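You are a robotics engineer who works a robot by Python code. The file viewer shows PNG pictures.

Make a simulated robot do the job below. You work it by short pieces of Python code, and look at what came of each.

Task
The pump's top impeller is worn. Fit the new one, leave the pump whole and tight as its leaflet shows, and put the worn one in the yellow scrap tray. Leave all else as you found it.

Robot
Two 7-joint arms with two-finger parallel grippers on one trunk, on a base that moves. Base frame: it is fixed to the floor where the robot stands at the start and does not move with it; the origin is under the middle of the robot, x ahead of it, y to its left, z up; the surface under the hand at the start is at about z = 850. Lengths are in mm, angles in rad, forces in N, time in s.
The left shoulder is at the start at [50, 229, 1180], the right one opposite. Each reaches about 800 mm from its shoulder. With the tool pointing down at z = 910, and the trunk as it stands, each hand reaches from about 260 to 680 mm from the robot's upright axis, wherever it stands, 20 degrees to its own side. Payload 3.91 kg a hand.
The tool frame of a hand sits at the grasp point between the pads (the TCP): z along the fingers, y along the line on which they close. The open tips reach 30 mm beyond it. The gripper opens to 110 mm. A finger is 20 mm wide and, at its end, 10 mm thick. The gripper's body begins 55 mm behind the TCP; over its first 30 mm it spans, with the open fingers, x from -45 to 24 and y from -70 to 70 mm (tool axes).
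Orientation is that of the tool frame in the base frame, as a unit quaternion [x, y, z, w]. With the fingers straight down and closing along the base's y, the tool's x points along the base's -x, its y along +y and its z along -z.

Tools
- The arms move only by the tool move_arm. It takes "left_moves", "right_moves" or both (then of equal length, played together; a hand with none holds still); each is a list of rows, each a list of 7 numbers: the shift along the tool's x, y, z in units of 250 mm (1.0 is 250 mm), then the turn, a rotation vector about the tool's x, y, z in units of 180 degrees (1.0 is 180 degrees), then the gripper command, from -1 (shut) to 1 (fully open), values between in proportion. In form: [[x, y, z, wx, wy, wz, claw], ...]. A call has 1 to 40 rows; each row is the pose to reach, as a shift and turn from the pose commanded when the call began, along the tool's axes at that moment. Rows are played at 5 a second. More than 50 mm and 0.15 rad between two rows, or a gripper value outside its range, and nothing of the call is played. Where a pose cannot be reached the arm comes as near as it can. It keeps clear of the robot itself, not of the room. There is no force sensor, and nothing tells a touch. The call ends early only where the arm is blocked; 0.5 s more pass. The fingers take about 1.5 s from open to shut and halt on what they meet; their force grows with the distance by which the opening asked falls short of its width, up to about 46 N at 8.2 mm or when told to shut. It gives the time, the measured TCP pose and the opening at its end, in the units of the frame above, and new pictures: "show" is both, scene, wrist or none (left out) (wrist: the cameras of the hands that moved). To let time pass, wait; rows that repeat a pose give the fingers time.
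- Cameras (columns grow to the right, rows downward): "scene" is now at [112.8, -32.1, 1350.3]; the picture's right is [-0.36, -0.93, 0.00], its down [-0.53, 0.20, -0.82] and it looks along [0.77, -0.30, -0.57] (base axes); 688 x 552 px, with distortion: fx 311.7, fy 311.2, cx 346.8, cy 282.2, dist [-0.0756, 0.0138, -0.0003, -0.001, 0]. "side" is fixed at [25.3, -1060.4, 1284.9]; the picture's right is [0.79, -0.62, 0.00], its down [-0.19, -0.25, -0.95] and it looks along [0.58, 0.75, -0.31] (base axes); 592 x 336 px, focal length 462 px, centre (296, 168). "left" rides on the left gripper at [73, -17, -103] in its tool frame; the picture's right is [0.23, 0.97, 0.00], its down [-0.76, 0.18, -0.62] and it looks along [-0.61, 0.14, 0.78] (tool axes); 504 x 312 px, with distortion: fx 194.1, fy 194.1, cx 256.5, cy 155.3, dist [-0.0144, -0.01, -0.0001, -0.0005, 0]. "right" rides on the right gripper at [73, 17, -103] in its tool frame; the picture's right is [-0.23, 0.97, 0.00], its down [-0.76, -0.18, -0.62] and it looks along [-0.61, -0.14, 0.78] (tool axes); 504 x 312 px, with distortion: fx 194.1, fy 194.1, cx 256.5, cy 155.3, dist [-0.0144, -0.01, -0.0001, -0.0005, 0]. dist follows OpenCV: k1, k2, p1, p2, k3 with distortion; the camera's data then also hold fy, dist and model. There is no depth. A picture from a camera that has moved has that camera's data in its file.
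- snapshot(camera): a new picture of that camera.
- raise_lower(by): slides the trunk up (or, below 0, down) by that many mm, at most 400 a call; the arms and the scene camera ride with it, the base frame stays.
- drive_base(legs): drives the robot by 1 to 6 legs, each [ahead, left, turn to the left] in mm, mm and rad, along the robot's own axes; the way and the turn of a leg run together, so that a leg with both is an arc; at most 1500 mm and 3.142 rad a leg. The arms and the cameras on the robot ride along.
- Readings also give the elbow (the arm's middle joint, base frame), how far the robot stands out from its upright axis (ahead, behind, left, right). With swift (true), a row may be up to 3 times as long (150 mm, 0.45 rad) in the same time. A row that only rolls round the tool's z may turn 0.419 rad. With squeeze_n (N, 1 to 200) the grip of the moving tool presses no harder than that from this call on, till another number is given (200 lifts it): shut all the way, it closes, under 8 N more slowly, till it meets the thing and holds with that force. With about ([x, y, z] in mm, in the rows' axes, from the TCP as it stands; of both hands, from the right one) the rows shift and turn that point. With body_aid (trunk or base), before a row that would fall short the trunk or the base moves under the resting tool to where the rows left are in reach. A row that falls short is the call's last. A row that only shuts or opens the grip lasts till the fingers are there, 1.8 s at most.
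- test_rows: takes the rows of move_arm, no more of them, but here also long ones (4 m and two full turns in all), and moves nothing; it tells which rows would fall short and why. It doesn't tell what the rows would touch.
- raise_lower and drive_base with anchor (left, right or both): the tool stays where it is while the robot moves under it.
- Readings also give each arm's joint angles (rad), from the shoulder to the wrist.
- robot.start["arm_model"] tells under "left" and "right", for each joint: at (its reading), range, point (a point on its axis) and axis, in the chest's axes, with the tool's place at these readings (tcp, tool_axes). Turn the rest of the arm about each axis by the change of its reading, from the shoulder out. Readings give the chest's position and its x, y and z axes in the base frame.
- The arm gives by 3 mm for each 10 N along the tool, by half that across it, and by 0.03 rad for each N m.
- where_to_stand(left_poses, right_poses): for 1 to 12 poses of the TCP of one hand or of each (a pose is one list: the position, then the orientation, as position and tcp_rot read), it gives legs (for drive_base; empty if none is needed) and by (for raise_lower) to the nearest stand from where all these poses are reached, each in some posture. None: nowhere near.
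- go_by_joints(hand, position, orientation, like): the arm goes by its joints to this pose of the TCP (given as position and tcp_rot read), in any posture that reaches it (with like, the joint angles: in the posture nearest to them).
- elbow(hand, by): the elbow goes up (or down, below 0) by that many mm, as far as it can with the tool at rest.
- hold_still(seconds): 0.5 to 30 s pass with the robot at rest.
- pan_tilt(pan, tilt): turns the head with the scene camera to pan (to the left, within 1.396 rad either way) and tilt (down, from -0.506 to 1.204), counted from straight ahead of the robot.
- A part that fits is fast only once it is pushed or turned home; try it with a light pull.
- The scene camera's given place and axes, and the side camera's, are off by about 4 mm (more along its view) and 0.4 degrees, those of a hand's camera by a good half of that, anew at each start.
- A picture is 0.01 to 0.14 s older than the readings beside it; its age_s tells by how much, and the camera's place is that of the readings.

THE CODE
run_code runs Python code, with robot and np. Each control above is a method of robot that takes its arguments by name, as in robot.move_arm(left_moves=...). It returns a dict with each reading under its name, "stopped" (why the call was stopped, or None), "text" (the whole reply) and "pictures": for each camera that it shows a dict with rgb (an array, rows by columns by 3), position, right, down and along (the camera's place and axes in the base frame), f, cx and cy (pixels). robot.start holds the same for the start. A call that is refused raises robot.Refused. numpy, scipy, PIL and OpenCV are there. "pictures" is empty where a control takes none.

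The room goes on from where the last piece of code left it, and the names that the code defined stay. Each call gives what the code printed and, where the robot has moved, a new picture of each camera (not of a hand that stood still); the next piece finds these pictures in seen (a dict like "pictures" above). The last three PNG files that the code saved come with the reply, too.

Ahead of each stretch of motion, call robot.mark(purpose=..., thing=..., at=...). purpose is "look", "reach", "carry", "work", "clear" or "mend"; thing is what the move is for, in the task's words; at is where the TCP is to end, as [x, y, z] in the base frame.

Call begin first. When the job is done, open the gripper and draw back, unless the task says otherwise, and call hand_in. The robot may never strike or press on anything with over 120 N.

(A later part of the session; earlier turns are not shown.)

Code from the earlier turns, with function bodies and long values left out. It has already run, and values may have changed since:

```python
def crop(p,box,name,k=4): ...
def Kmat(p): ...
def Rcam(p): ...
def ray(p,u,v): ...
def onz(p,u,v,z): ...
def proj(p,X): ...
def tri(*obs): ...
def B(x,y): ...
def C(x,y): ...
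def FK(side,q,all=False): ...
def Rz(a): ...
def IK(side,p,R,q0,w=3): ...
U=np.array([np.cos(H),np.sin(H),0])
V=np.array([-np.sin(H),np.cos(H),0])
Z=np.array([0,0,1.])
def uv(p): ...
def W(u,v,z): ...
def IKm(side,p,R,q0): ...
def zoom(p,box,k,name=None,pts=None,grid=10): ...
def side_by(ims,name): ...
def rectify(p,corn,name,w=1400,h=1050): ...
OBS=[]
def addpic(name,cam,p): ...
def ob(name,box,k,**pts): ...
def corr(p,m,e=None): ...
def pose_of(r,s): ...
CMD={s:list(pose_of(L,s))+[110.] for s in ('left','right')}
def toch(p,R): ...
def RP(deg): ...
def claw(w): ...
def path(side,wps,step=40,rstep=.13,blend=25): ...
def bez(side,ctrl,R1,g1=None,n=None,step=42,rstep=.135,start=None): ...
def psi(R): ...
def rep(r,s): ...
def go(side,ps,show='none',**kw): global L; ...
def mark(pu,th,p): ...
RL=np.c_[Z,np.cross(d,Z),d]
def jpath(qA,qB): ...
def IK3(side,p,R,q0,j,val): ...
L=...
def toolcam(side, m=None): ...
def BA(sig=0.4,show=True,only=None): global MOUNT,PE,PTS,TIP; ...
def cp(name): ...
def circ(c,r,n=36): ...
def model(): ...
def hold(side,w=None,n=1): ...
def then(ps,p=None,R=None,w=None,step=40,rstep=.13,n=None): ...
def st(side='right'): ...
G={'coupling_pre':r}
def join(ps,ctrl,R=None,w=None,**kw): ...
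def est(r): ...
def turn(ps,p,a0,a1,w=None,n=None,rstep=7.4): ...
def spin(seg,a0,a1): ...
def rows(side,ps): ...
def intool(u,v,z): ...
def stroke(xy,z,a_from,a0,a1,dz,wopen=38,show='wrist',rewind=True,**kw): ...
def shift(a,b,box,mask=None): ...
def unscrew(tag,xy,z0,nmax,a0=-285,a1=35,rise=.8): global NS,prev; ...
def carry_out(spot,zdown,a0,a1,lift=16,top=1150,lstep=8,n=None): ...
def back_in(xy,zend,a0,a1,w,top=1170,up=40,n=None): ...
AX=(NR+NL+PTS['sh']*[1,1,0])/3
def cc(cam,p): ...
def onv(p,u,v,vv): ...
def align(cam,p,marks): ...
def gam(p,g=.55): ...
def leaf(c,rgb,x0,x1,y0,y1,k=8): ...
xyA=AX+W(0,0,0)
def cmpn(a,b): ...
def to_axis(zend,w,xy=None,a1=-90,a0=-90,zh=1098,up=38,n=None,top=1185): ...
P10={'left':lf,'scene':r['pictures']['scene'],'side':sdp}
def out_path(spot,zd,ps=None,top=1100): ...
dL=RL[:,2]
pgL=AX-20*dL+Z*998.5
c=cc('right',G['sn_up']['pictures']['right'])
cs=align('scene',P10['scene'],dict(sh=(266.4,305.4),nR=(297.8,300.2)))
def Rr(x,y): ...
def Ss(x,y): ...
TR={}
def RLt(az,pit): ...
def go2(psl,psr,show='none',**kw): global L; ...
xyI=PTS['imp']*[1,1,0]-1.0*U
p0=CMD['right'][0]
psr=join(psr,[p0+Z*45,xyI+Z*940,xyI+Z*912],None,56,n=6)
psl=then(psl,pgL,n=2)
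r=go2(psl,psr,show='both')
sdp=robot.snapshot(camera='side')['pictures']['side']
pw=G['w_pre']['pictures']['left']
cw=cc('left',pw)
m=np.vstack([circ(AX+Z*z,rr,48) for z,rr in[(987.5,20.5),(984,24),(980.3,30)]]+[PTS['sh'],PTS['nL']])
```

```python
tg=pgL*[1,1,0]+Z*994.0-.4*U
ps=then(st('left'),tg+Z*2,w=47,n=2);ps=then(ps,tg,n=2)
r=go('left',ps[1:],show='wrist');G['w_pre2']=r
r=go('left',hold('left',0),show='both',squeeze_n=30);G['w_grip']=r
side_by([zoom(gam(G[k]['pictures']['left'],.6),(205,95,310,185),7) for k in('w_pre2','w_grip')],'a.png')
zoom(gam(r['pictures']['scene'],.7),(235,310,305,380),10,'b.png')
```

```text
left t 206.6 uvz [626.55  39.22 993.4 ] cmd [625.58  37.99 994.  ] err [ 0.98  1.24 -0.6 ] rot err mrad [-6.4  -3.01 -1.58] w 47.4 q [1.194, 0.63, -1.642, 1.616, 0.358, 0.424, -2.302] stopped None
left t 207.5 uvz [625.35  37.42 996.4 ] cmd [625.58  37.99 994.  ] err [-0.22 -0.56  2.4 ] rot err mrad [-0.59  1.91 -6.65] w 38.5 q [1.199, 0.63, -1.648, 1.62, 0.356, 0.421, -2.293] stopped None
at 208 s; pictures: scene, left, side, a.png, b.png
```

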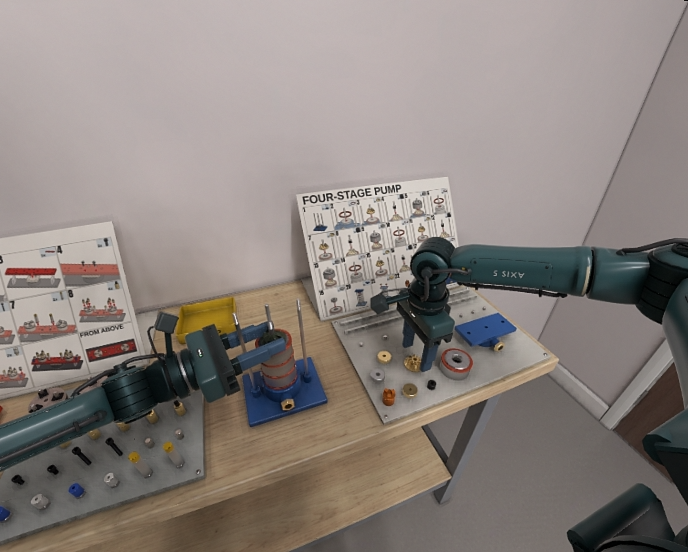

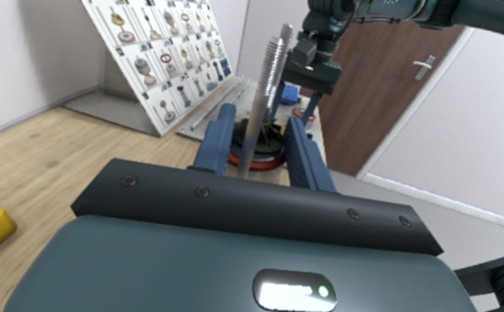

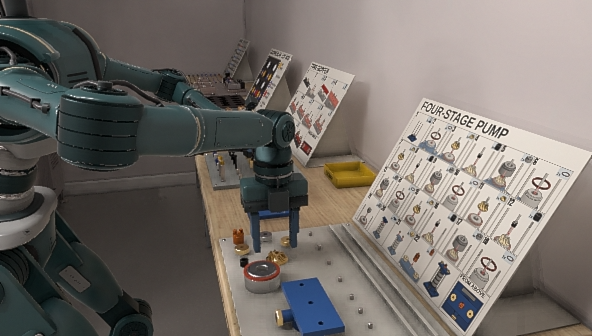

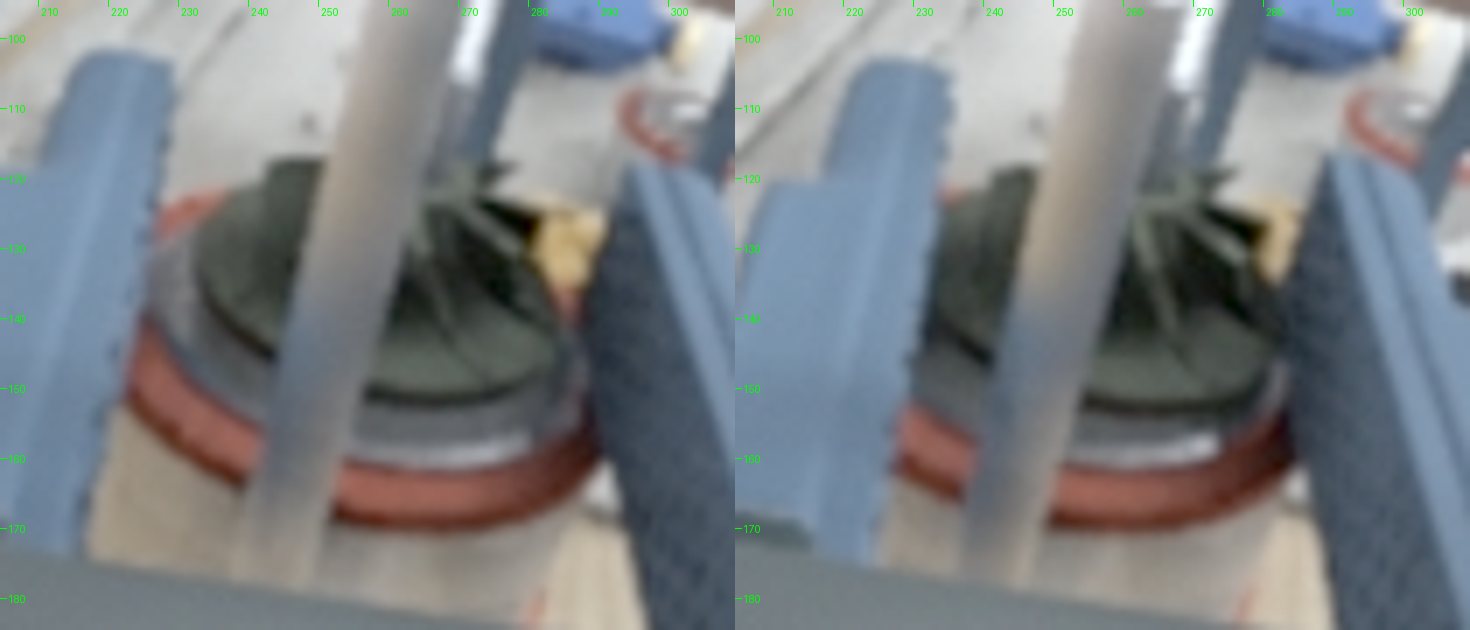

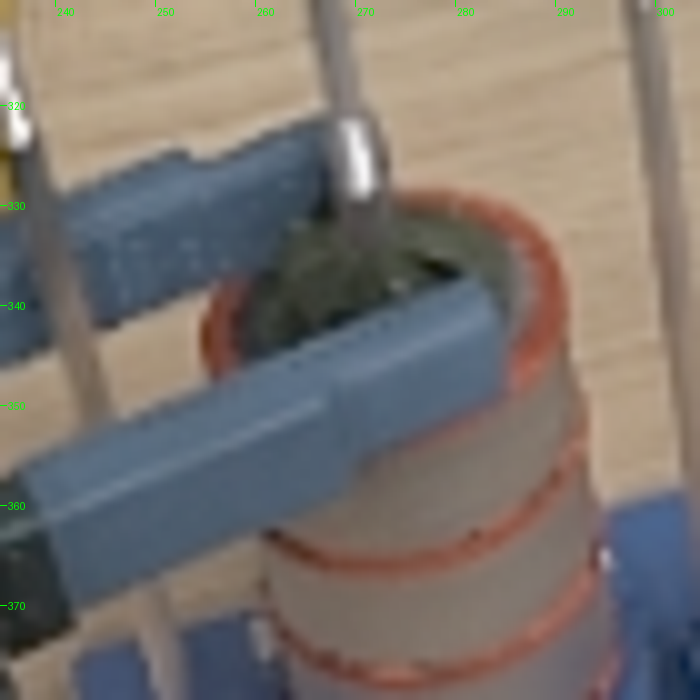

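```python
a=G['w_pre2']['pictures']['left']['rgb'];b=G['w_grip']['pictures']['left']['rgb']
for nm,box in dict(rodtip=(266,30,290,50),oring=(252,157,278,174),rim=(256,145,278,155),vanes=(264,114,282,132),far=(130,20,200,90)).items(): print(nm,shift(a,b,box))
tg=CMD['left'][0]+Z*14
mark("work","worn impeller",tg)
r=go('left',then(st('left'),tg,step=2.8)[1:],show='both');G['w_pull']=r
side_by([zoom(gam(G[k]['pictures']['left'],.6),(205,95,310,185),7) for k in('w_grip','w_pull')],'a.png')
zoom(gam(r['pictures']['scene'],.7),(235,310,305,380),10,'b.png')
```

```text
rodtip [-3.39  2.96]
oring [-4.29 -0.14]
rim [-2.27  1.41]
vanes [-1.82  1.02]
far [-1.4  -0.39]
left t 208.8 uvz [ 625.95   37.56 1008.6 ] cmd [ 625.58   37.99 1008.  ] err [ 0.37 -0.43  0.6 ] rot err mrad [ 4.41 -0.74  1.31] w 38.5 q [1.23, 0.642, -1.648, 1.649, 0.353, 0.393, -2.267] stopped None
at 209 s; pictures: scene, left, side, a.png, b.png
```

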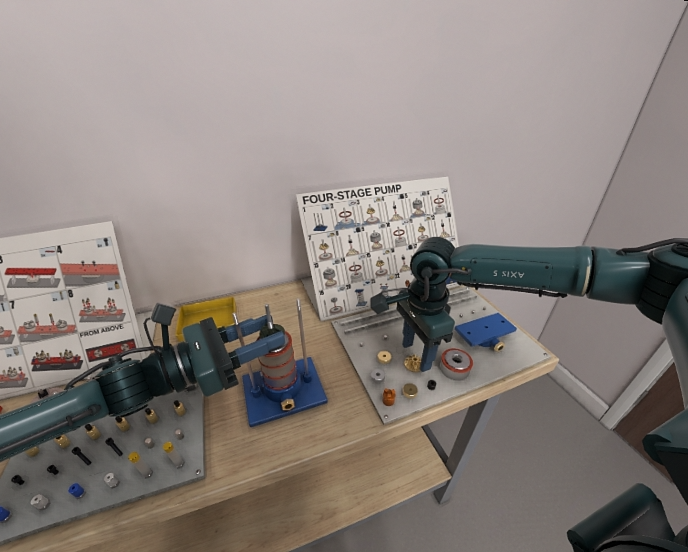

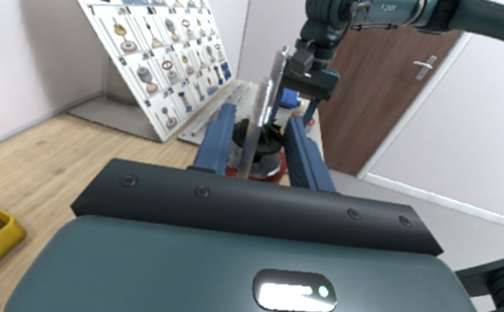

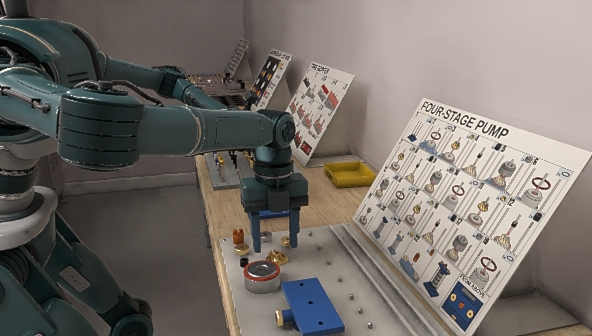

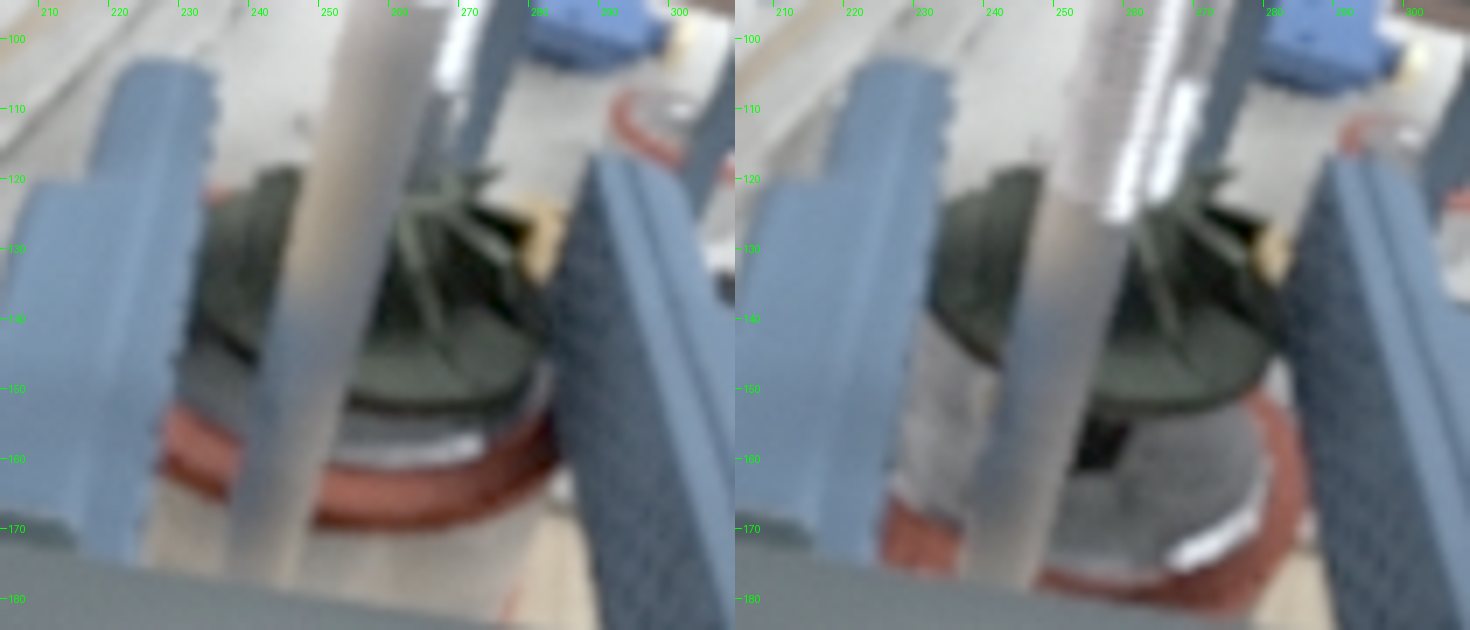

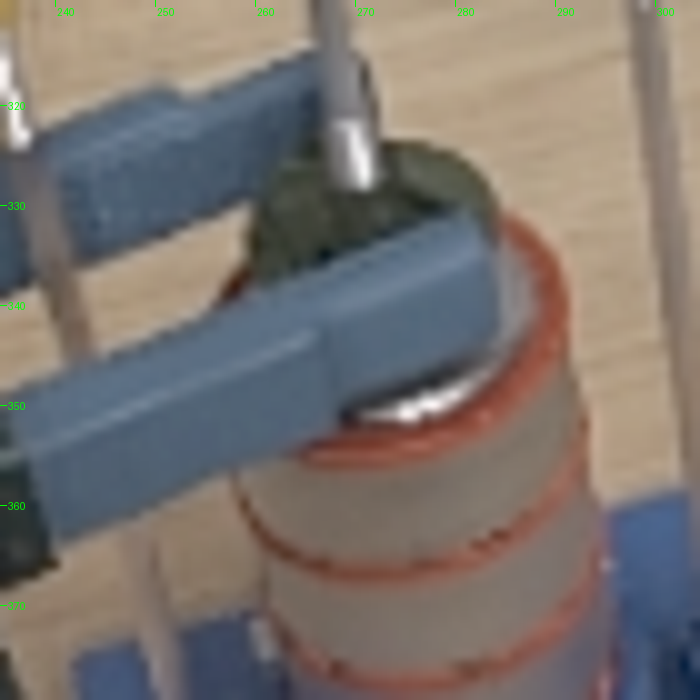

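```python
tg=CMD['left'][0]*[1,1,0]+Z*1058
mark("carry","worn impeller",tg)
r=go('left',then(st('left'),tg,step=8)[1:],show='both');G['w_up']=r
a=G['w_pull']['pictures']['left']['rgb'];b=r['pictures']['left']['rgb'];g0=G['w_grip']['pictures']['left']['rgb']
print(shift(g0,a,(258,132,276,149)),shift(a,b,(258,132,276,149)))
side_by([zoom(gam(G[k]['pictures']['left'],.6),(205,95,310,185),7) for k in('w_pull','w_up')],'a.png')
side_by([zoom(gam(r['pictures']['scene'],.7),(230,280,305,370),9),zoom(gam(robot.snapshot(camera='side')['pictures']['side'],.7),(240,105,290,145),16)],'b.png')
```

```text
left t 210.6 uvz [ 626.72   39.08 1059.1 ] cmd [ 625.58   37.99 1058.  ] err [1.15 1.09 1.1 ] rot err mrad [4.48 2.42 0.41] w 38.5 q [1.347, 0.67, -1.655, 1.723, 0.351, 0.34, -2.161] stopped None
[0.73 0.51] [0.13 0.1 ]
at 211 s; pictures: scene, left, side, a.png, b.png
```

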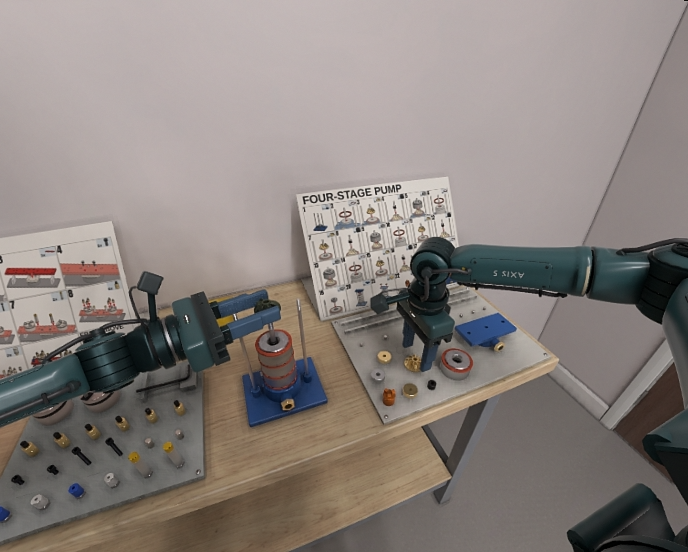

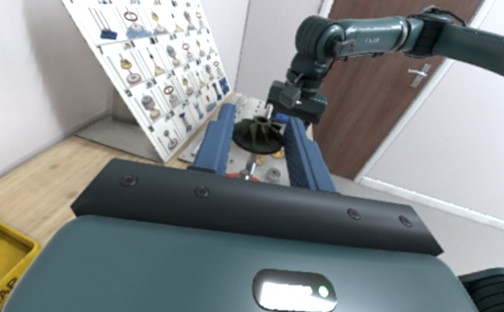

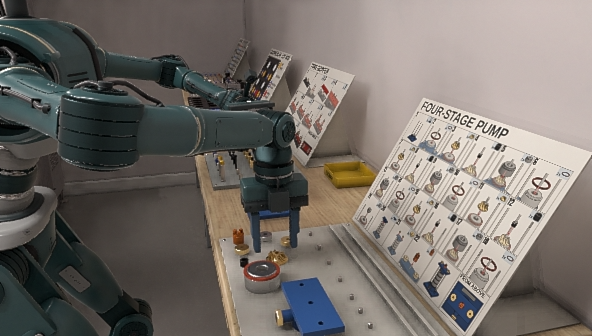

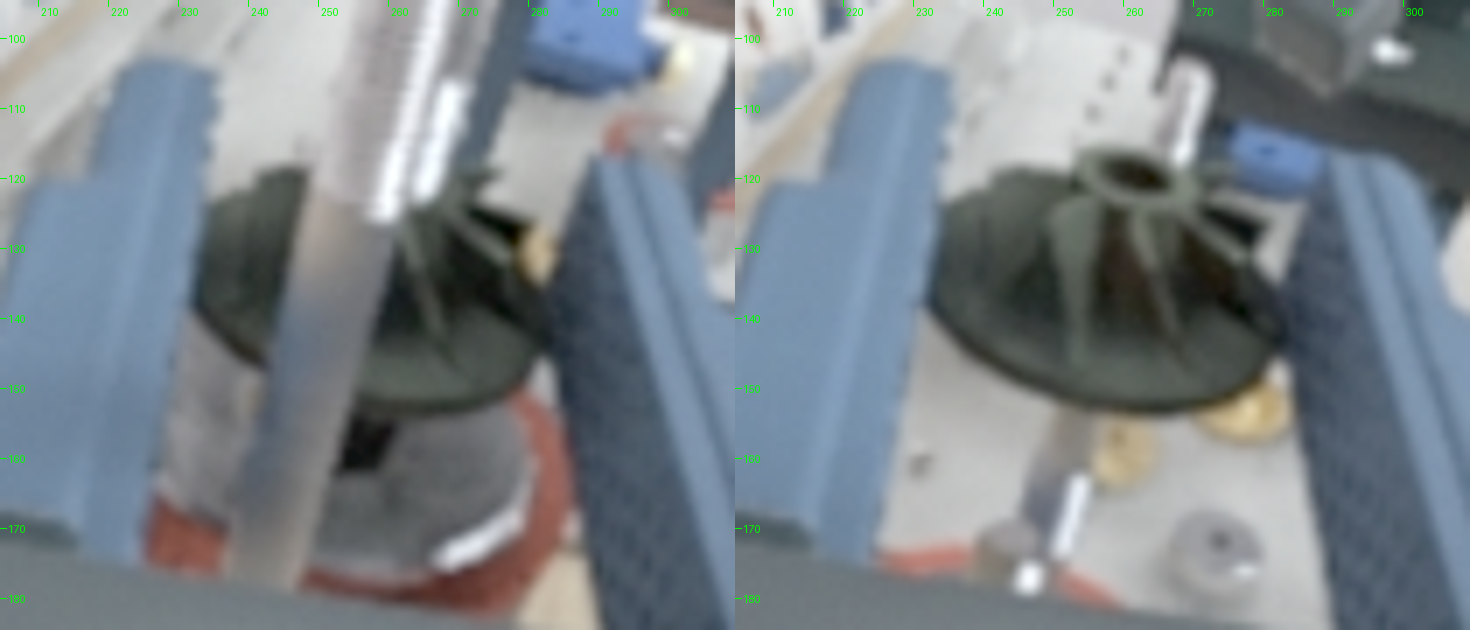

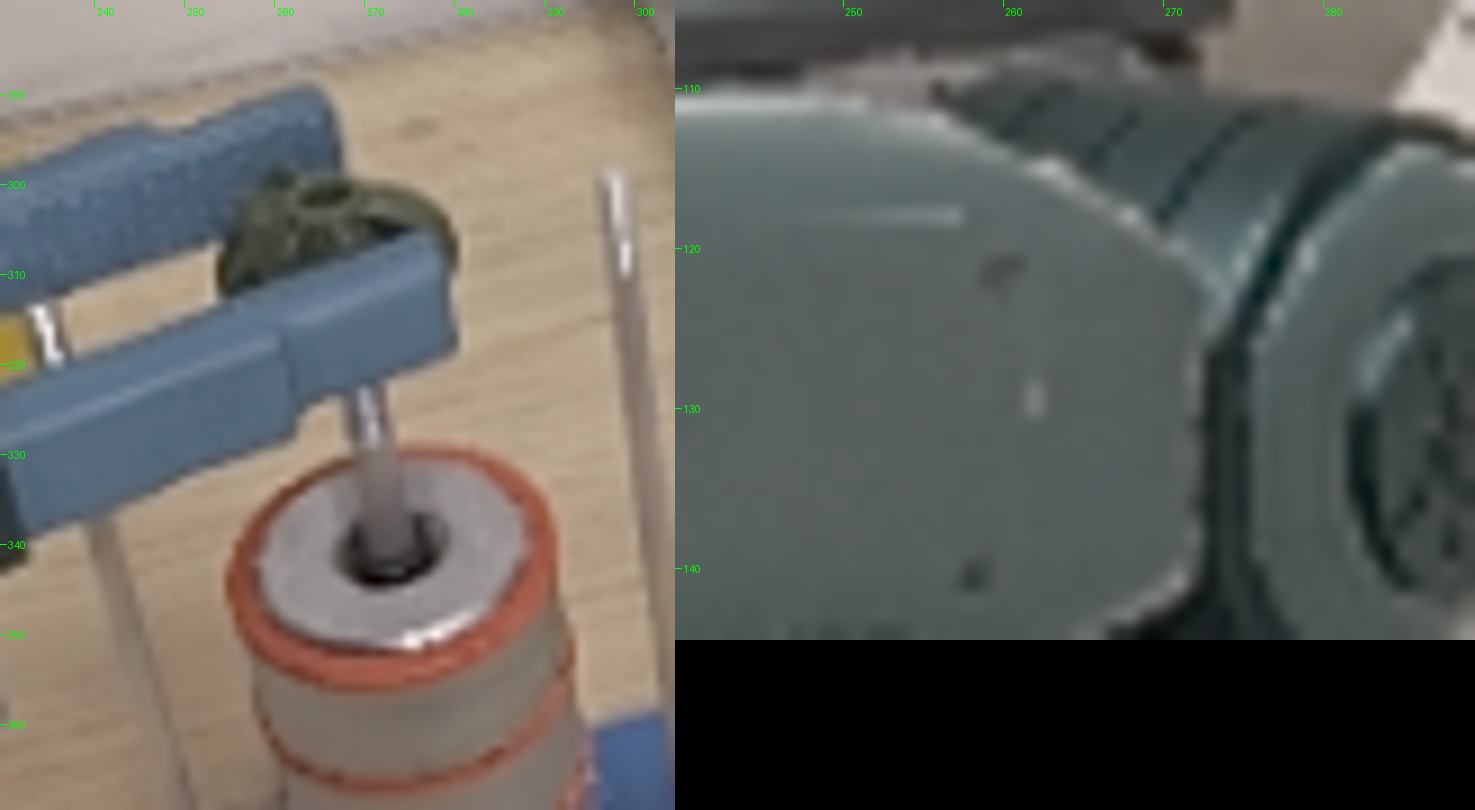

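```python
r=G['w_pre'];pe,Re=est(r);o=intool(255.4,118.1,pe[2]-876.3);print(o,uv(pe+Re@o))
addpic('right11','right',r['pictures']['right']);OBS.append(('right11','imp',255.4,118.1))
xyI=(PTS['imp']*.5+(pe+Re@o)*.5)*[1,1,0];print(uv(xyI))
pView=W(572,152,1017);p0=CMD['left'][0]
psl=then(st('left'),p0+Z*22,step=8)[1:]
psl+=bez('left',[p0+Z*36-dL*30,pView+Z*70,pView],None,n=9,start=psl[-1])
print([np.round(uv(x[0])).tolist() for x in psl])
psr=then(st(),xyI+Z*893,w=50,n=6)[1:];psr=then(psr,xyI+Z*886.3,w=48,n=6)
mark("carry","worn impeller",pView)
r=go2(psl,psr,show='both');G['n_pre']=r;print(uv(est(r)[0]))
print(shift(G['w_up']['pictures']['left']['rgb'],r['pictures']['left']['rgb'],(245,125,276,149)))
side_by([zoom(r['pictures']['right'],(205,85,305,165),8),zoom(gam(r['pictures']['left'],.7),(205,10,320,165),5)],'a.png')
```

```text
[-0.57  1.22 37.72] [ 590.62 -240.1   876.3 ]
[ 591.03 -240.03    0.  ]
[[626.0, 38.0, 1065.0], [626.0, 38.0, 1073.0], [626.0, 38.0, 1080.0], [620.0, 55.0, 1085.0], [613.0, 71.0, 1086.0], [606.0, 88.0, 1085.0], [598.0, 104.0, 1081.0], [590.0, 119.0, 1074.0], [583.0, 132.0, 1065.0], [577.0, 143.0, 1051.0], [573.0, 150.0, 1035.0], [572.0, 152.0, 1017.0]]
left t 213.6 uvz [ 573.41  151.09 1017.2 ] cmd [ 572.  152. 1017.] err [ 1.41 -0.91  0.2 ] rot err mrad [ 4.41 -0.74 -2.67] w 38.5 q [1.264, 1.025, -1.733, 1.892, 0.326, 0.543, -2.274] stopped None
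right t 213.6 uvz [ 592.32 -239.62  887.3 ] cmd [ 591.03 -240.03  886.3 ] err [1.29 0.41 1.  ] rot err mrad [ 0.    0.   -3.67] w 48.2 q [1.435, 1.021, -1.719, 1.719, -1.682, 1.321, -0.857] stopped None
[ 591.52 -238.96  887.83]
[-0.19 -0.15]
at 214 s; pictures: scene, right, left, side, a.png
```

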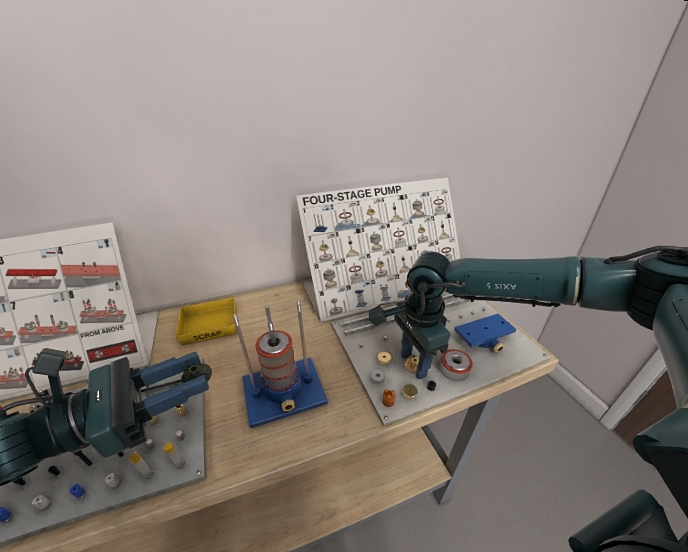

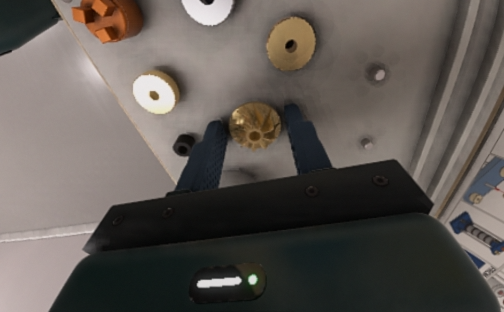

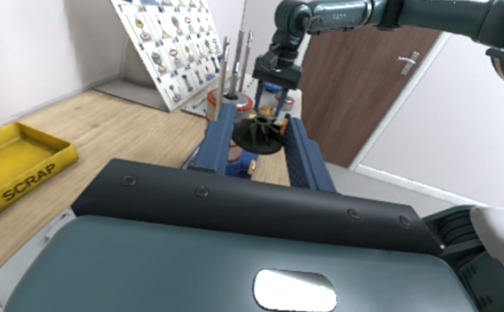

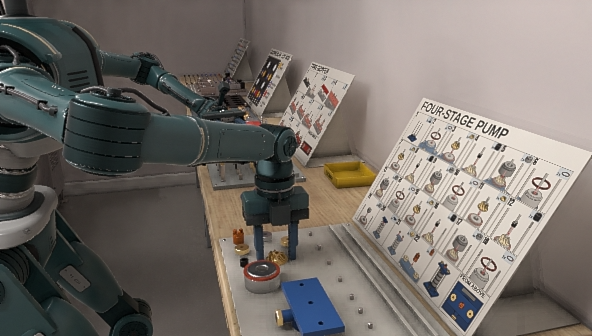

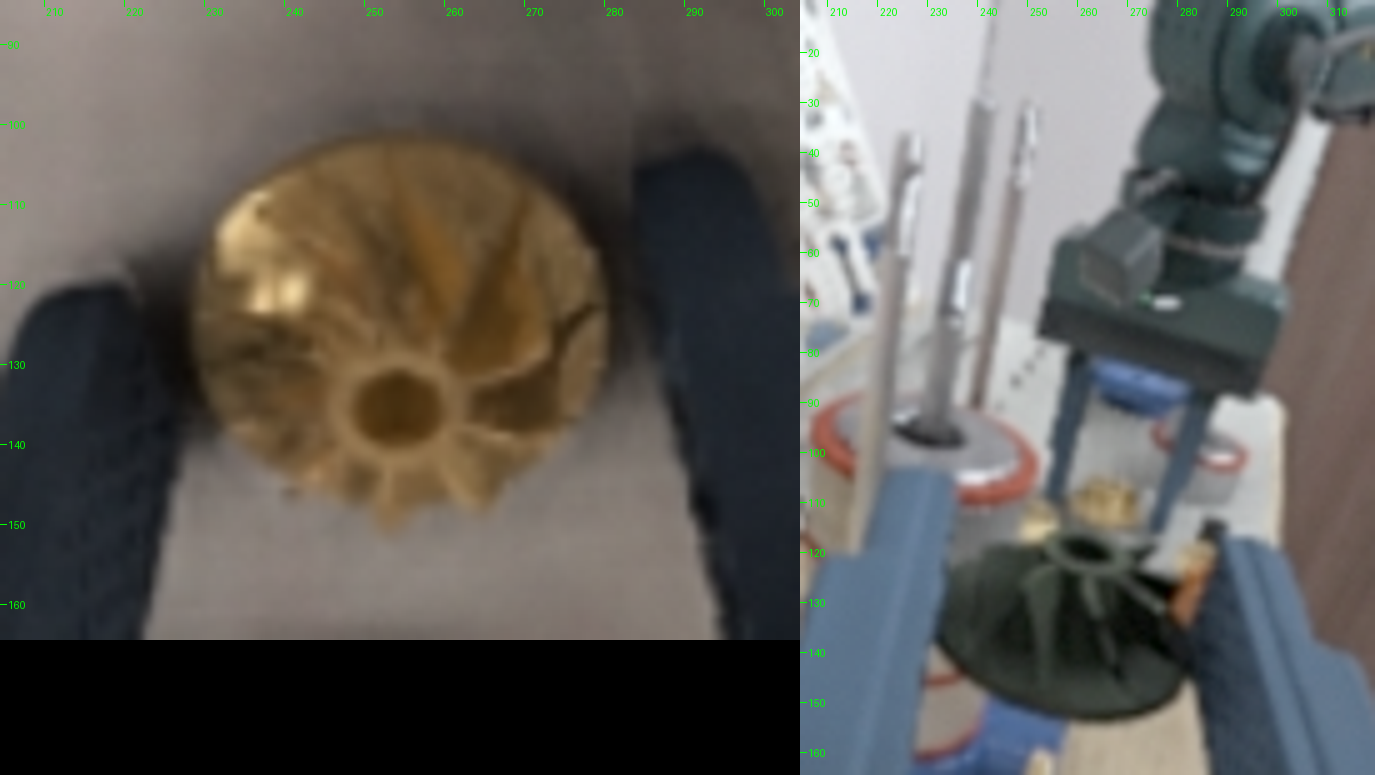

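```python
mark("reach","new impeller",CMD['right'][0])
r=go('right',hold('right',0),show='wrist',squeeze_n=30);G['n_grip']=r;print(uv(est(r)[0]),r['left_grip_width'])
p0=CMD['right'][0]
mark("carry","new impeller",xyA+Z*1118)
r=go('right',then(st(),p0+Z*14,step=5)[1:],show='wrist');G['n_lift']=r;print(uv(est(r)[0]))
sdp=robot.snapshot(camera='side')['pictures']['side'];lf=robot.snapshot(camera='left')['pictures']['left']
side_by([zoom(G[k]['pictures']['right'],(215,90,295,160),7) for k in('n_pre','n_grip','n_lift')],'a.png')
side_by([zoom(sdp,(250,228,300,272),16),zoom(lf,(245,85,290,125),16)],'b.png')
```

```text
right t 214.5 uvz [ 592.03 -239.96  887.3 ] cmd [ 591.03 -240.03  886.3 ] err [1.   0.07 1.  ] rot err mrad [ 0.    0.   -3.67] w 39.1 q [1.435, 1.021, -1.719, 1.719, -1.682, 1.321, -0.857] stopped None
[ 591.25 -239.34  887.83] 38.5
right t 215.4 uvz [ 590.12 -240.32  901.4 ] cmd [ 591.03 -240.03  900.3 ] err [-0.91 -0.29  1.1 ] rot err mrad [ 0.56 -2.77 -3.67] w 39.0 q [1.456, 1.031, -1.707, 1.735, -1.67, 1.349, -0.855] stopped None
[ 590.48 -239.89  900.89]
at 215 s; pictures: scene, right, left, side, a.png, b.png
```

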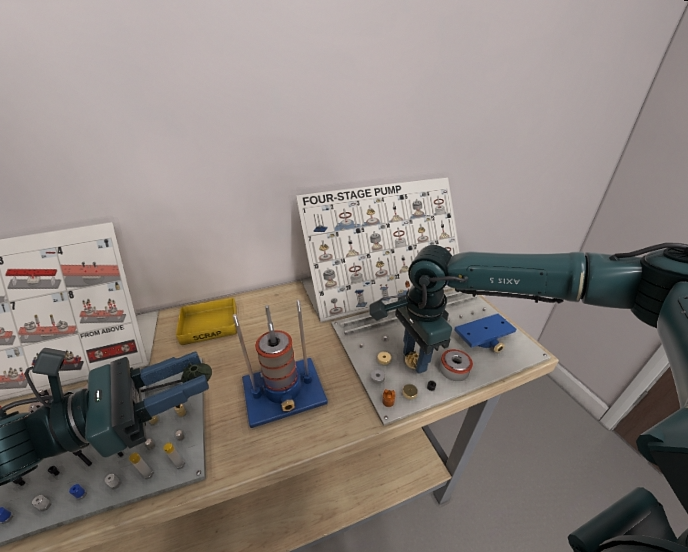

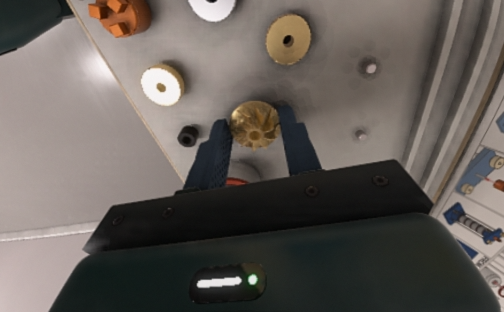

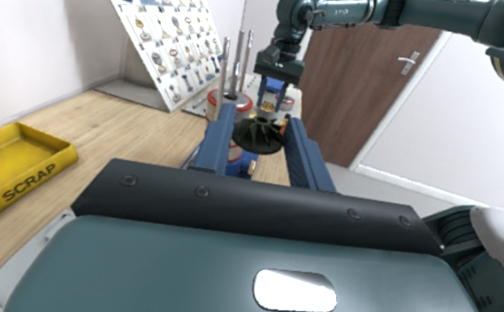

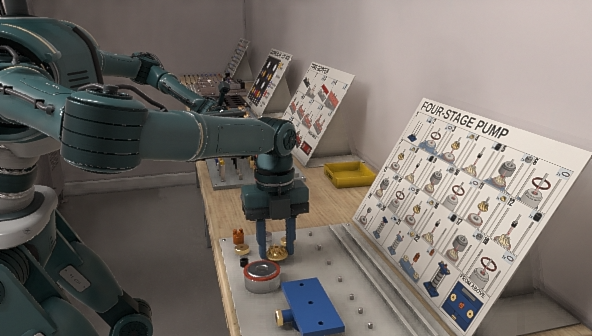

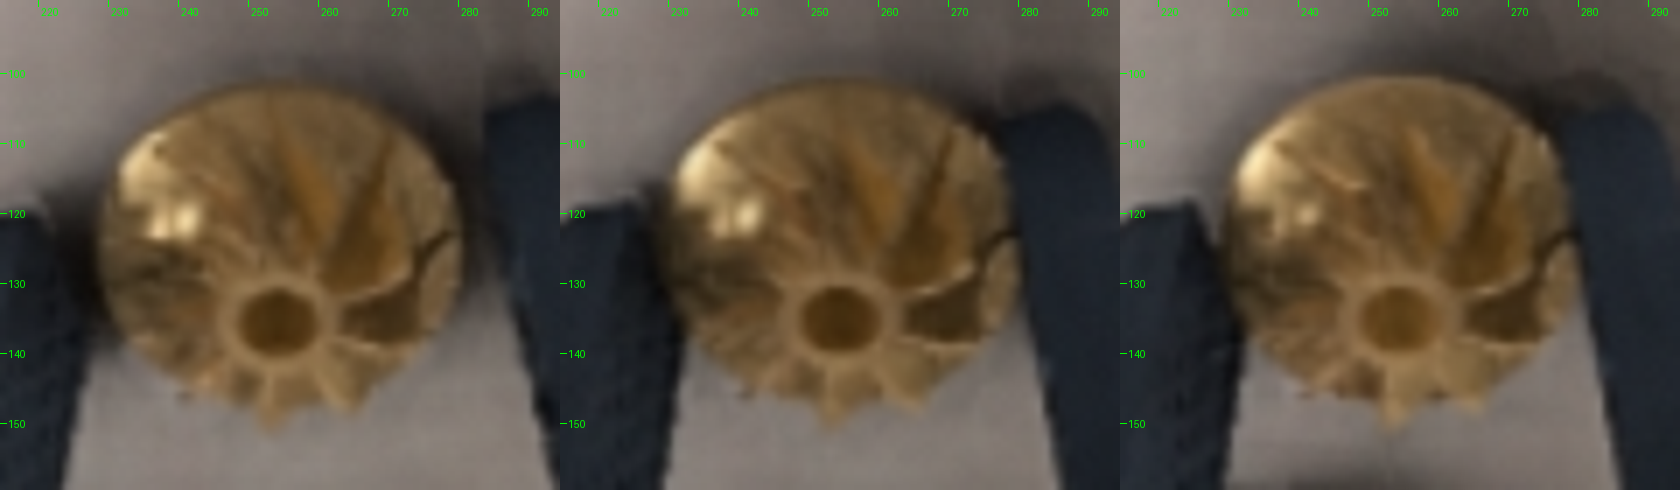

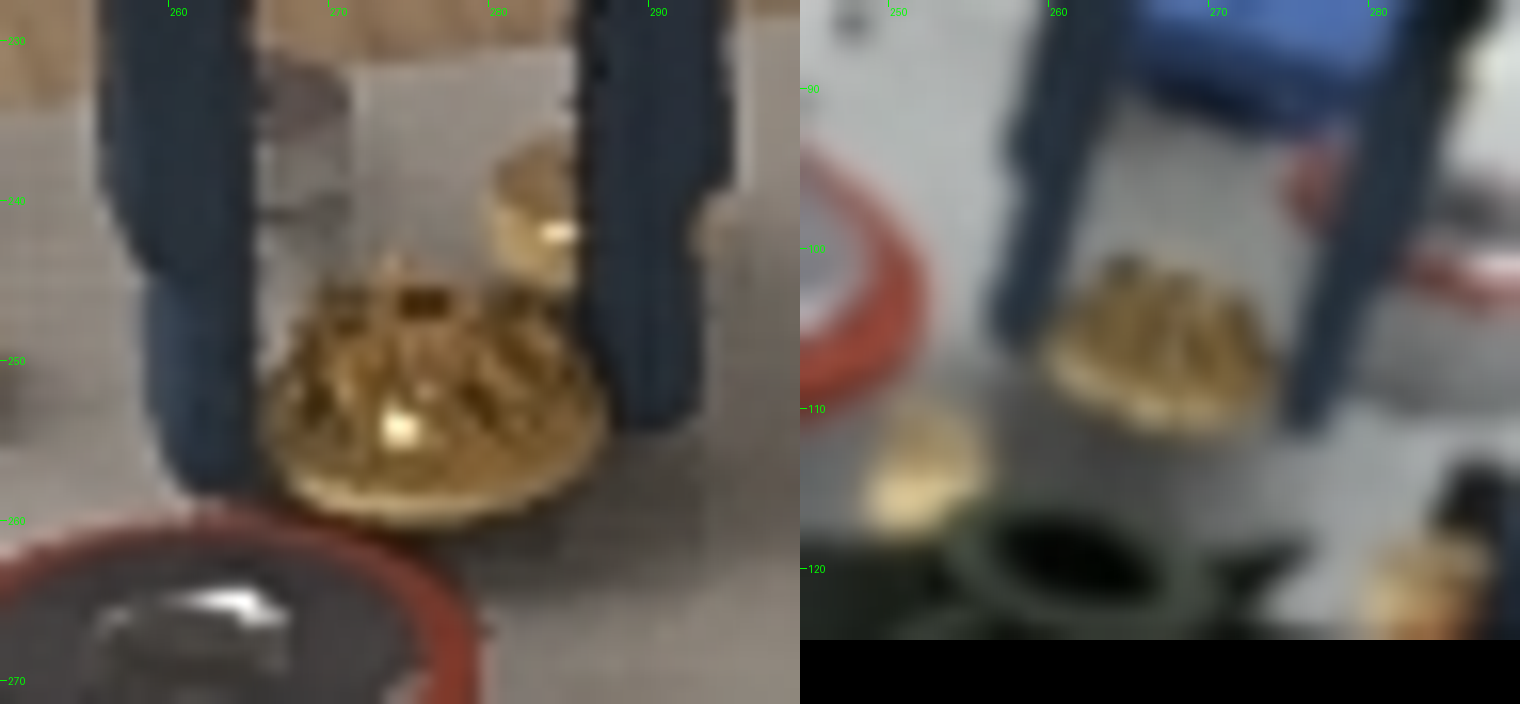

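```python
oI=intool(254.1,135.0,11.3);print('in hand',oI)
def aim(o,R,xy=None): return ((AX if xy is None else xy)-R@np.array([o[0],o[1],0]))*[1,1,0]
def in_path(xy,zend,ps=None,R=None,up=26,a0=None,a1=None,top=1175,slow=(14,4,0)):
    ps=st() if ps is None else ps;p0=ps[-1][0]
    if up: ps=then(ps,p0+Z*up,step=15)
    ctrl=[p0*[1,1,0]+Z*1150,xy+Z*(zend+78),xy+Z*(zend+slow[0])]
    seg=bez('right',ctrl,R,None,start=ps[-1],step=40)
    if a0 is not None:
        seg=spin(bez('right',ctrl,None,None,start=ps[-1],n=max(len(seg),int(np.ceil(abs(a1-a0)/8)))),a0,a1)
    ps+=seg
    for z in slow[1:]: ps=then(ps,xy+Z*(zend+z),n=1)
    return ps[1:]
def blob(p,c,rad=7,bright=True):
    """centre of a round, evenly lit face near c"""
    return c
xy=aim(oI,RP(-90))+W(-.4,0,0)
ps=in_path(xy,1097)
print([np.round(uv(x[0])).tolist() for x in ps])
r=go('right',ps,show='both');G['n_hover']=r;pe,Re=est(r);print(uv(pe),'bore',uv(pe+Re@(oI*[1,1,0]+Z*30)),r['left_grip_width'])
lf=robot.snapshot(camera='left')['pictures']['left']
pr=r['pictures']['right'];c=cc('right',pr)
side_by([zoom(pr,(205,35,300,160),7,pts=proj(c,[PTS['nL'],PTS['sh'],PTS['nR']])),zoom(gam(lf,.8),(210,0,275,60),12)],'a.png')
zoom(r['pictures']['scene'],(240,275,305,335),12,'b.png')
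```

```text
in hand [ 0.21  0.49 11.3 ]
[[591.0, -240.0, 913.0], [591.0, -240.0, 926.0], [591.0, -238.0, 963.0], [593.0, -230.0, 998.0], [595.0, -216.0, 1032.0], [597.0, -197.0, 1063.0], [601.0, -172.0, 1089.0], [605.0, -143.0, 1111.0], [610.0, -110.0, 1127.0], [615.0, -76.0, 1137.0], [621.0, -40.0, 1142.0], [626.0, -4.0, 1136.0], [629.0, 18.0, 1111.0], [629.0, 18.0, 1101.0], [629.0, 18.0, 1097.0]]
right t 218.7 uvz [ 629.6    17.63 1097.7 ] cmd [ 629.09   18.18 1097.  ] err [ 0.51 -0.55  0.7 ] rot err mrad [ 0.    0.   -3.67] w 39.0 q [1.789, 0.314, -1.541, 1.4, -1.382, 1.7, -0.473] stopped None
[ 629.87   17.58 1097.75] bore [ 630.37   17.79 1067.75] 38.5
at 219 s; pictures: scene, right, left, side, a.png, b.png
```

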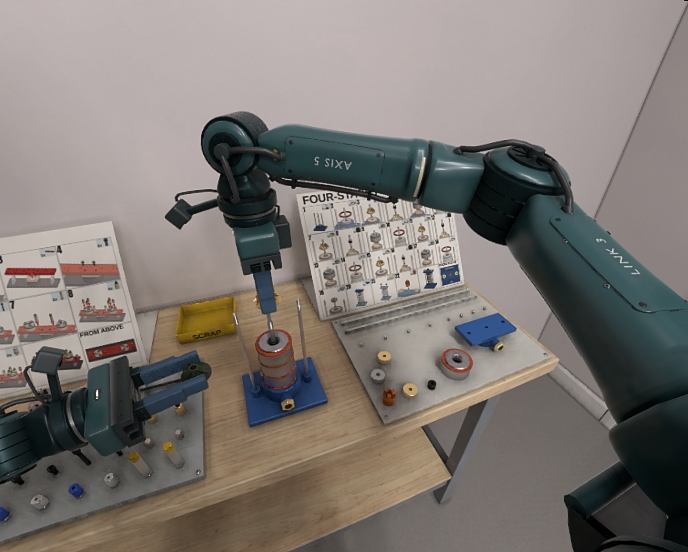

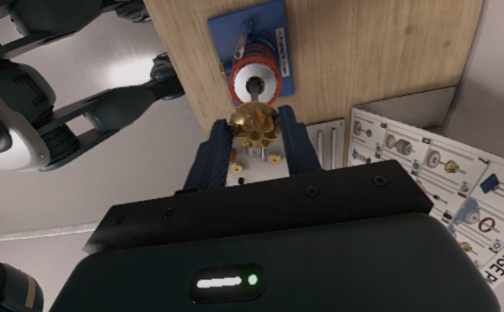

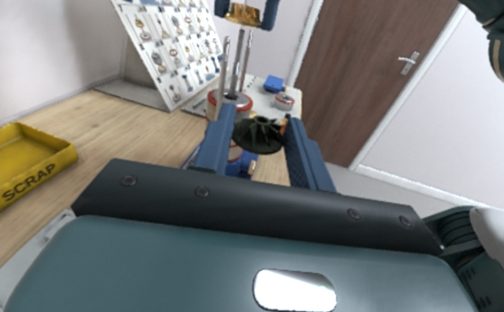

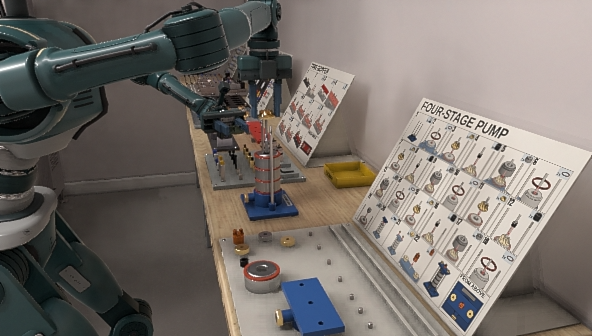

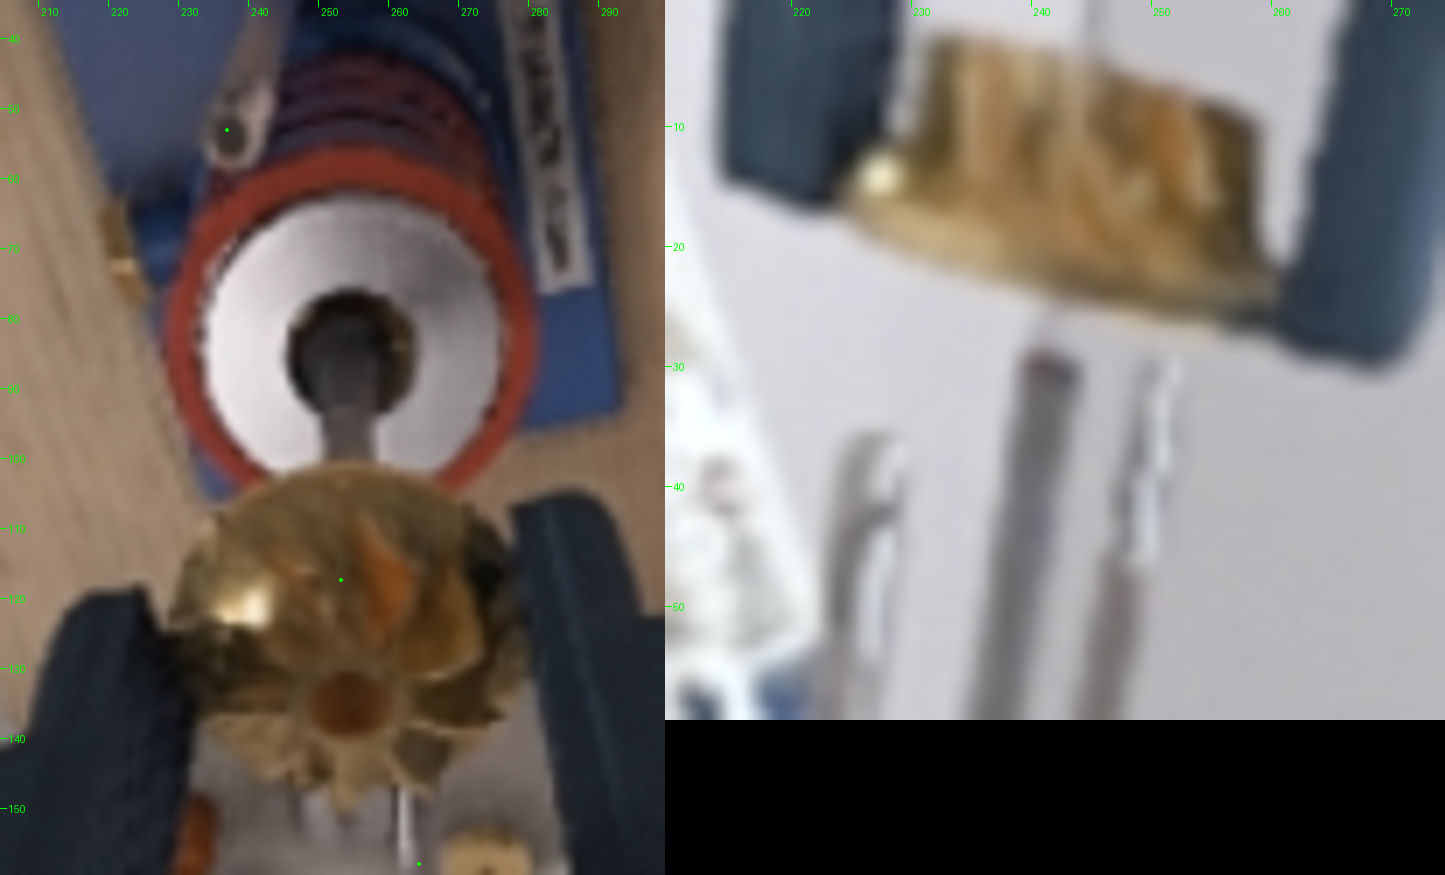

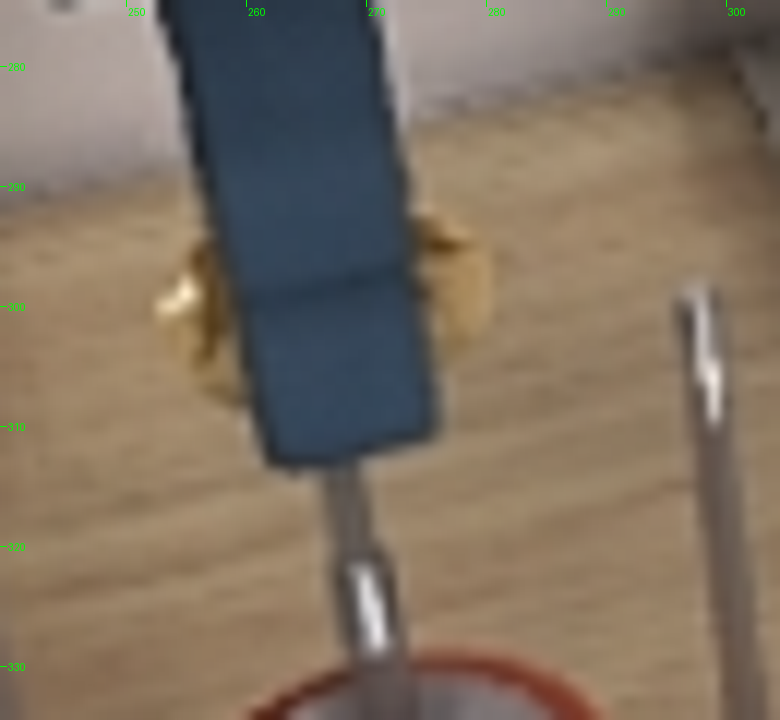

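```python
def lower(z,step,tag,xy=None,tol=2.5,show='wrist'):
    xy=CMD['right'][0]*[1,1,0] if xy is None else xy
    r=go('right',then(st(),xy+Z*z,step=step)[1:],show=show);G[tag]=r;pe=est(r)[0];print('est',uv(pe),'left w',r['left_grip_width'])
    return pe[2]-z<tol
mark("work","new impeller",xy+Z*1015)
ok=lower(1083,4.7,'n_in1')
if ok: ok=lower(1050,6.6,'n_in2')
if ok: ok=lower(1019,7,'n_in3')
lf=robot.snapshot(camera='left')['pictures']['left']
side_by([zoom(L['pictures']['right'],(205,75,305,185),7),zoom(gam(lf,.8),(200,50,265,115),12)],'a.png')
```

```text
right t 219.7 uvz [ 630.32   19.02 1083.  ] cmd [ 629.09   18.18 1083.  ] err [1.23 0.84 0.  ] rot err mrad [ 1.66 -1.11 -3.67] w 39.0 q [1.766, 0.319, -1.552, 1.415, -1.398, 1.676, -0.466] stopped None
est [ 630.17   18.72 1082.66] left w 38.5
right t 221.1 uvz [ 629.37   19.49 1049.5 ] cmd [ 629.09   18.18 1050.  ] err [ 0.28  1.3  -0.5 ] rot err mrad [ 0.56 -2.77  3.54] w 39.0 q [1.728, 0.326, -1.599, 1.443, -1.426, 1.609, -0.457] stopped None
est [ 629.86   19.28 1050.28] left w 38.5
right t 222.6 uvz [ 628.96   19.42 1019.8 ] cmd [ 629.09   18.18 1019.  ] err [-0.13  1.24  0.8 ] rot err mrad [ 2.22 -3.88  0.76] w 39.0 q [1.679, 0.332, -1.627, 1.461, -1.47, 1.56, -0.447] stopped None
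est [ 629.61   19.5  1020.11] left w 38.5
at 223 s; pictures: scene, right, left, side, a.png
```

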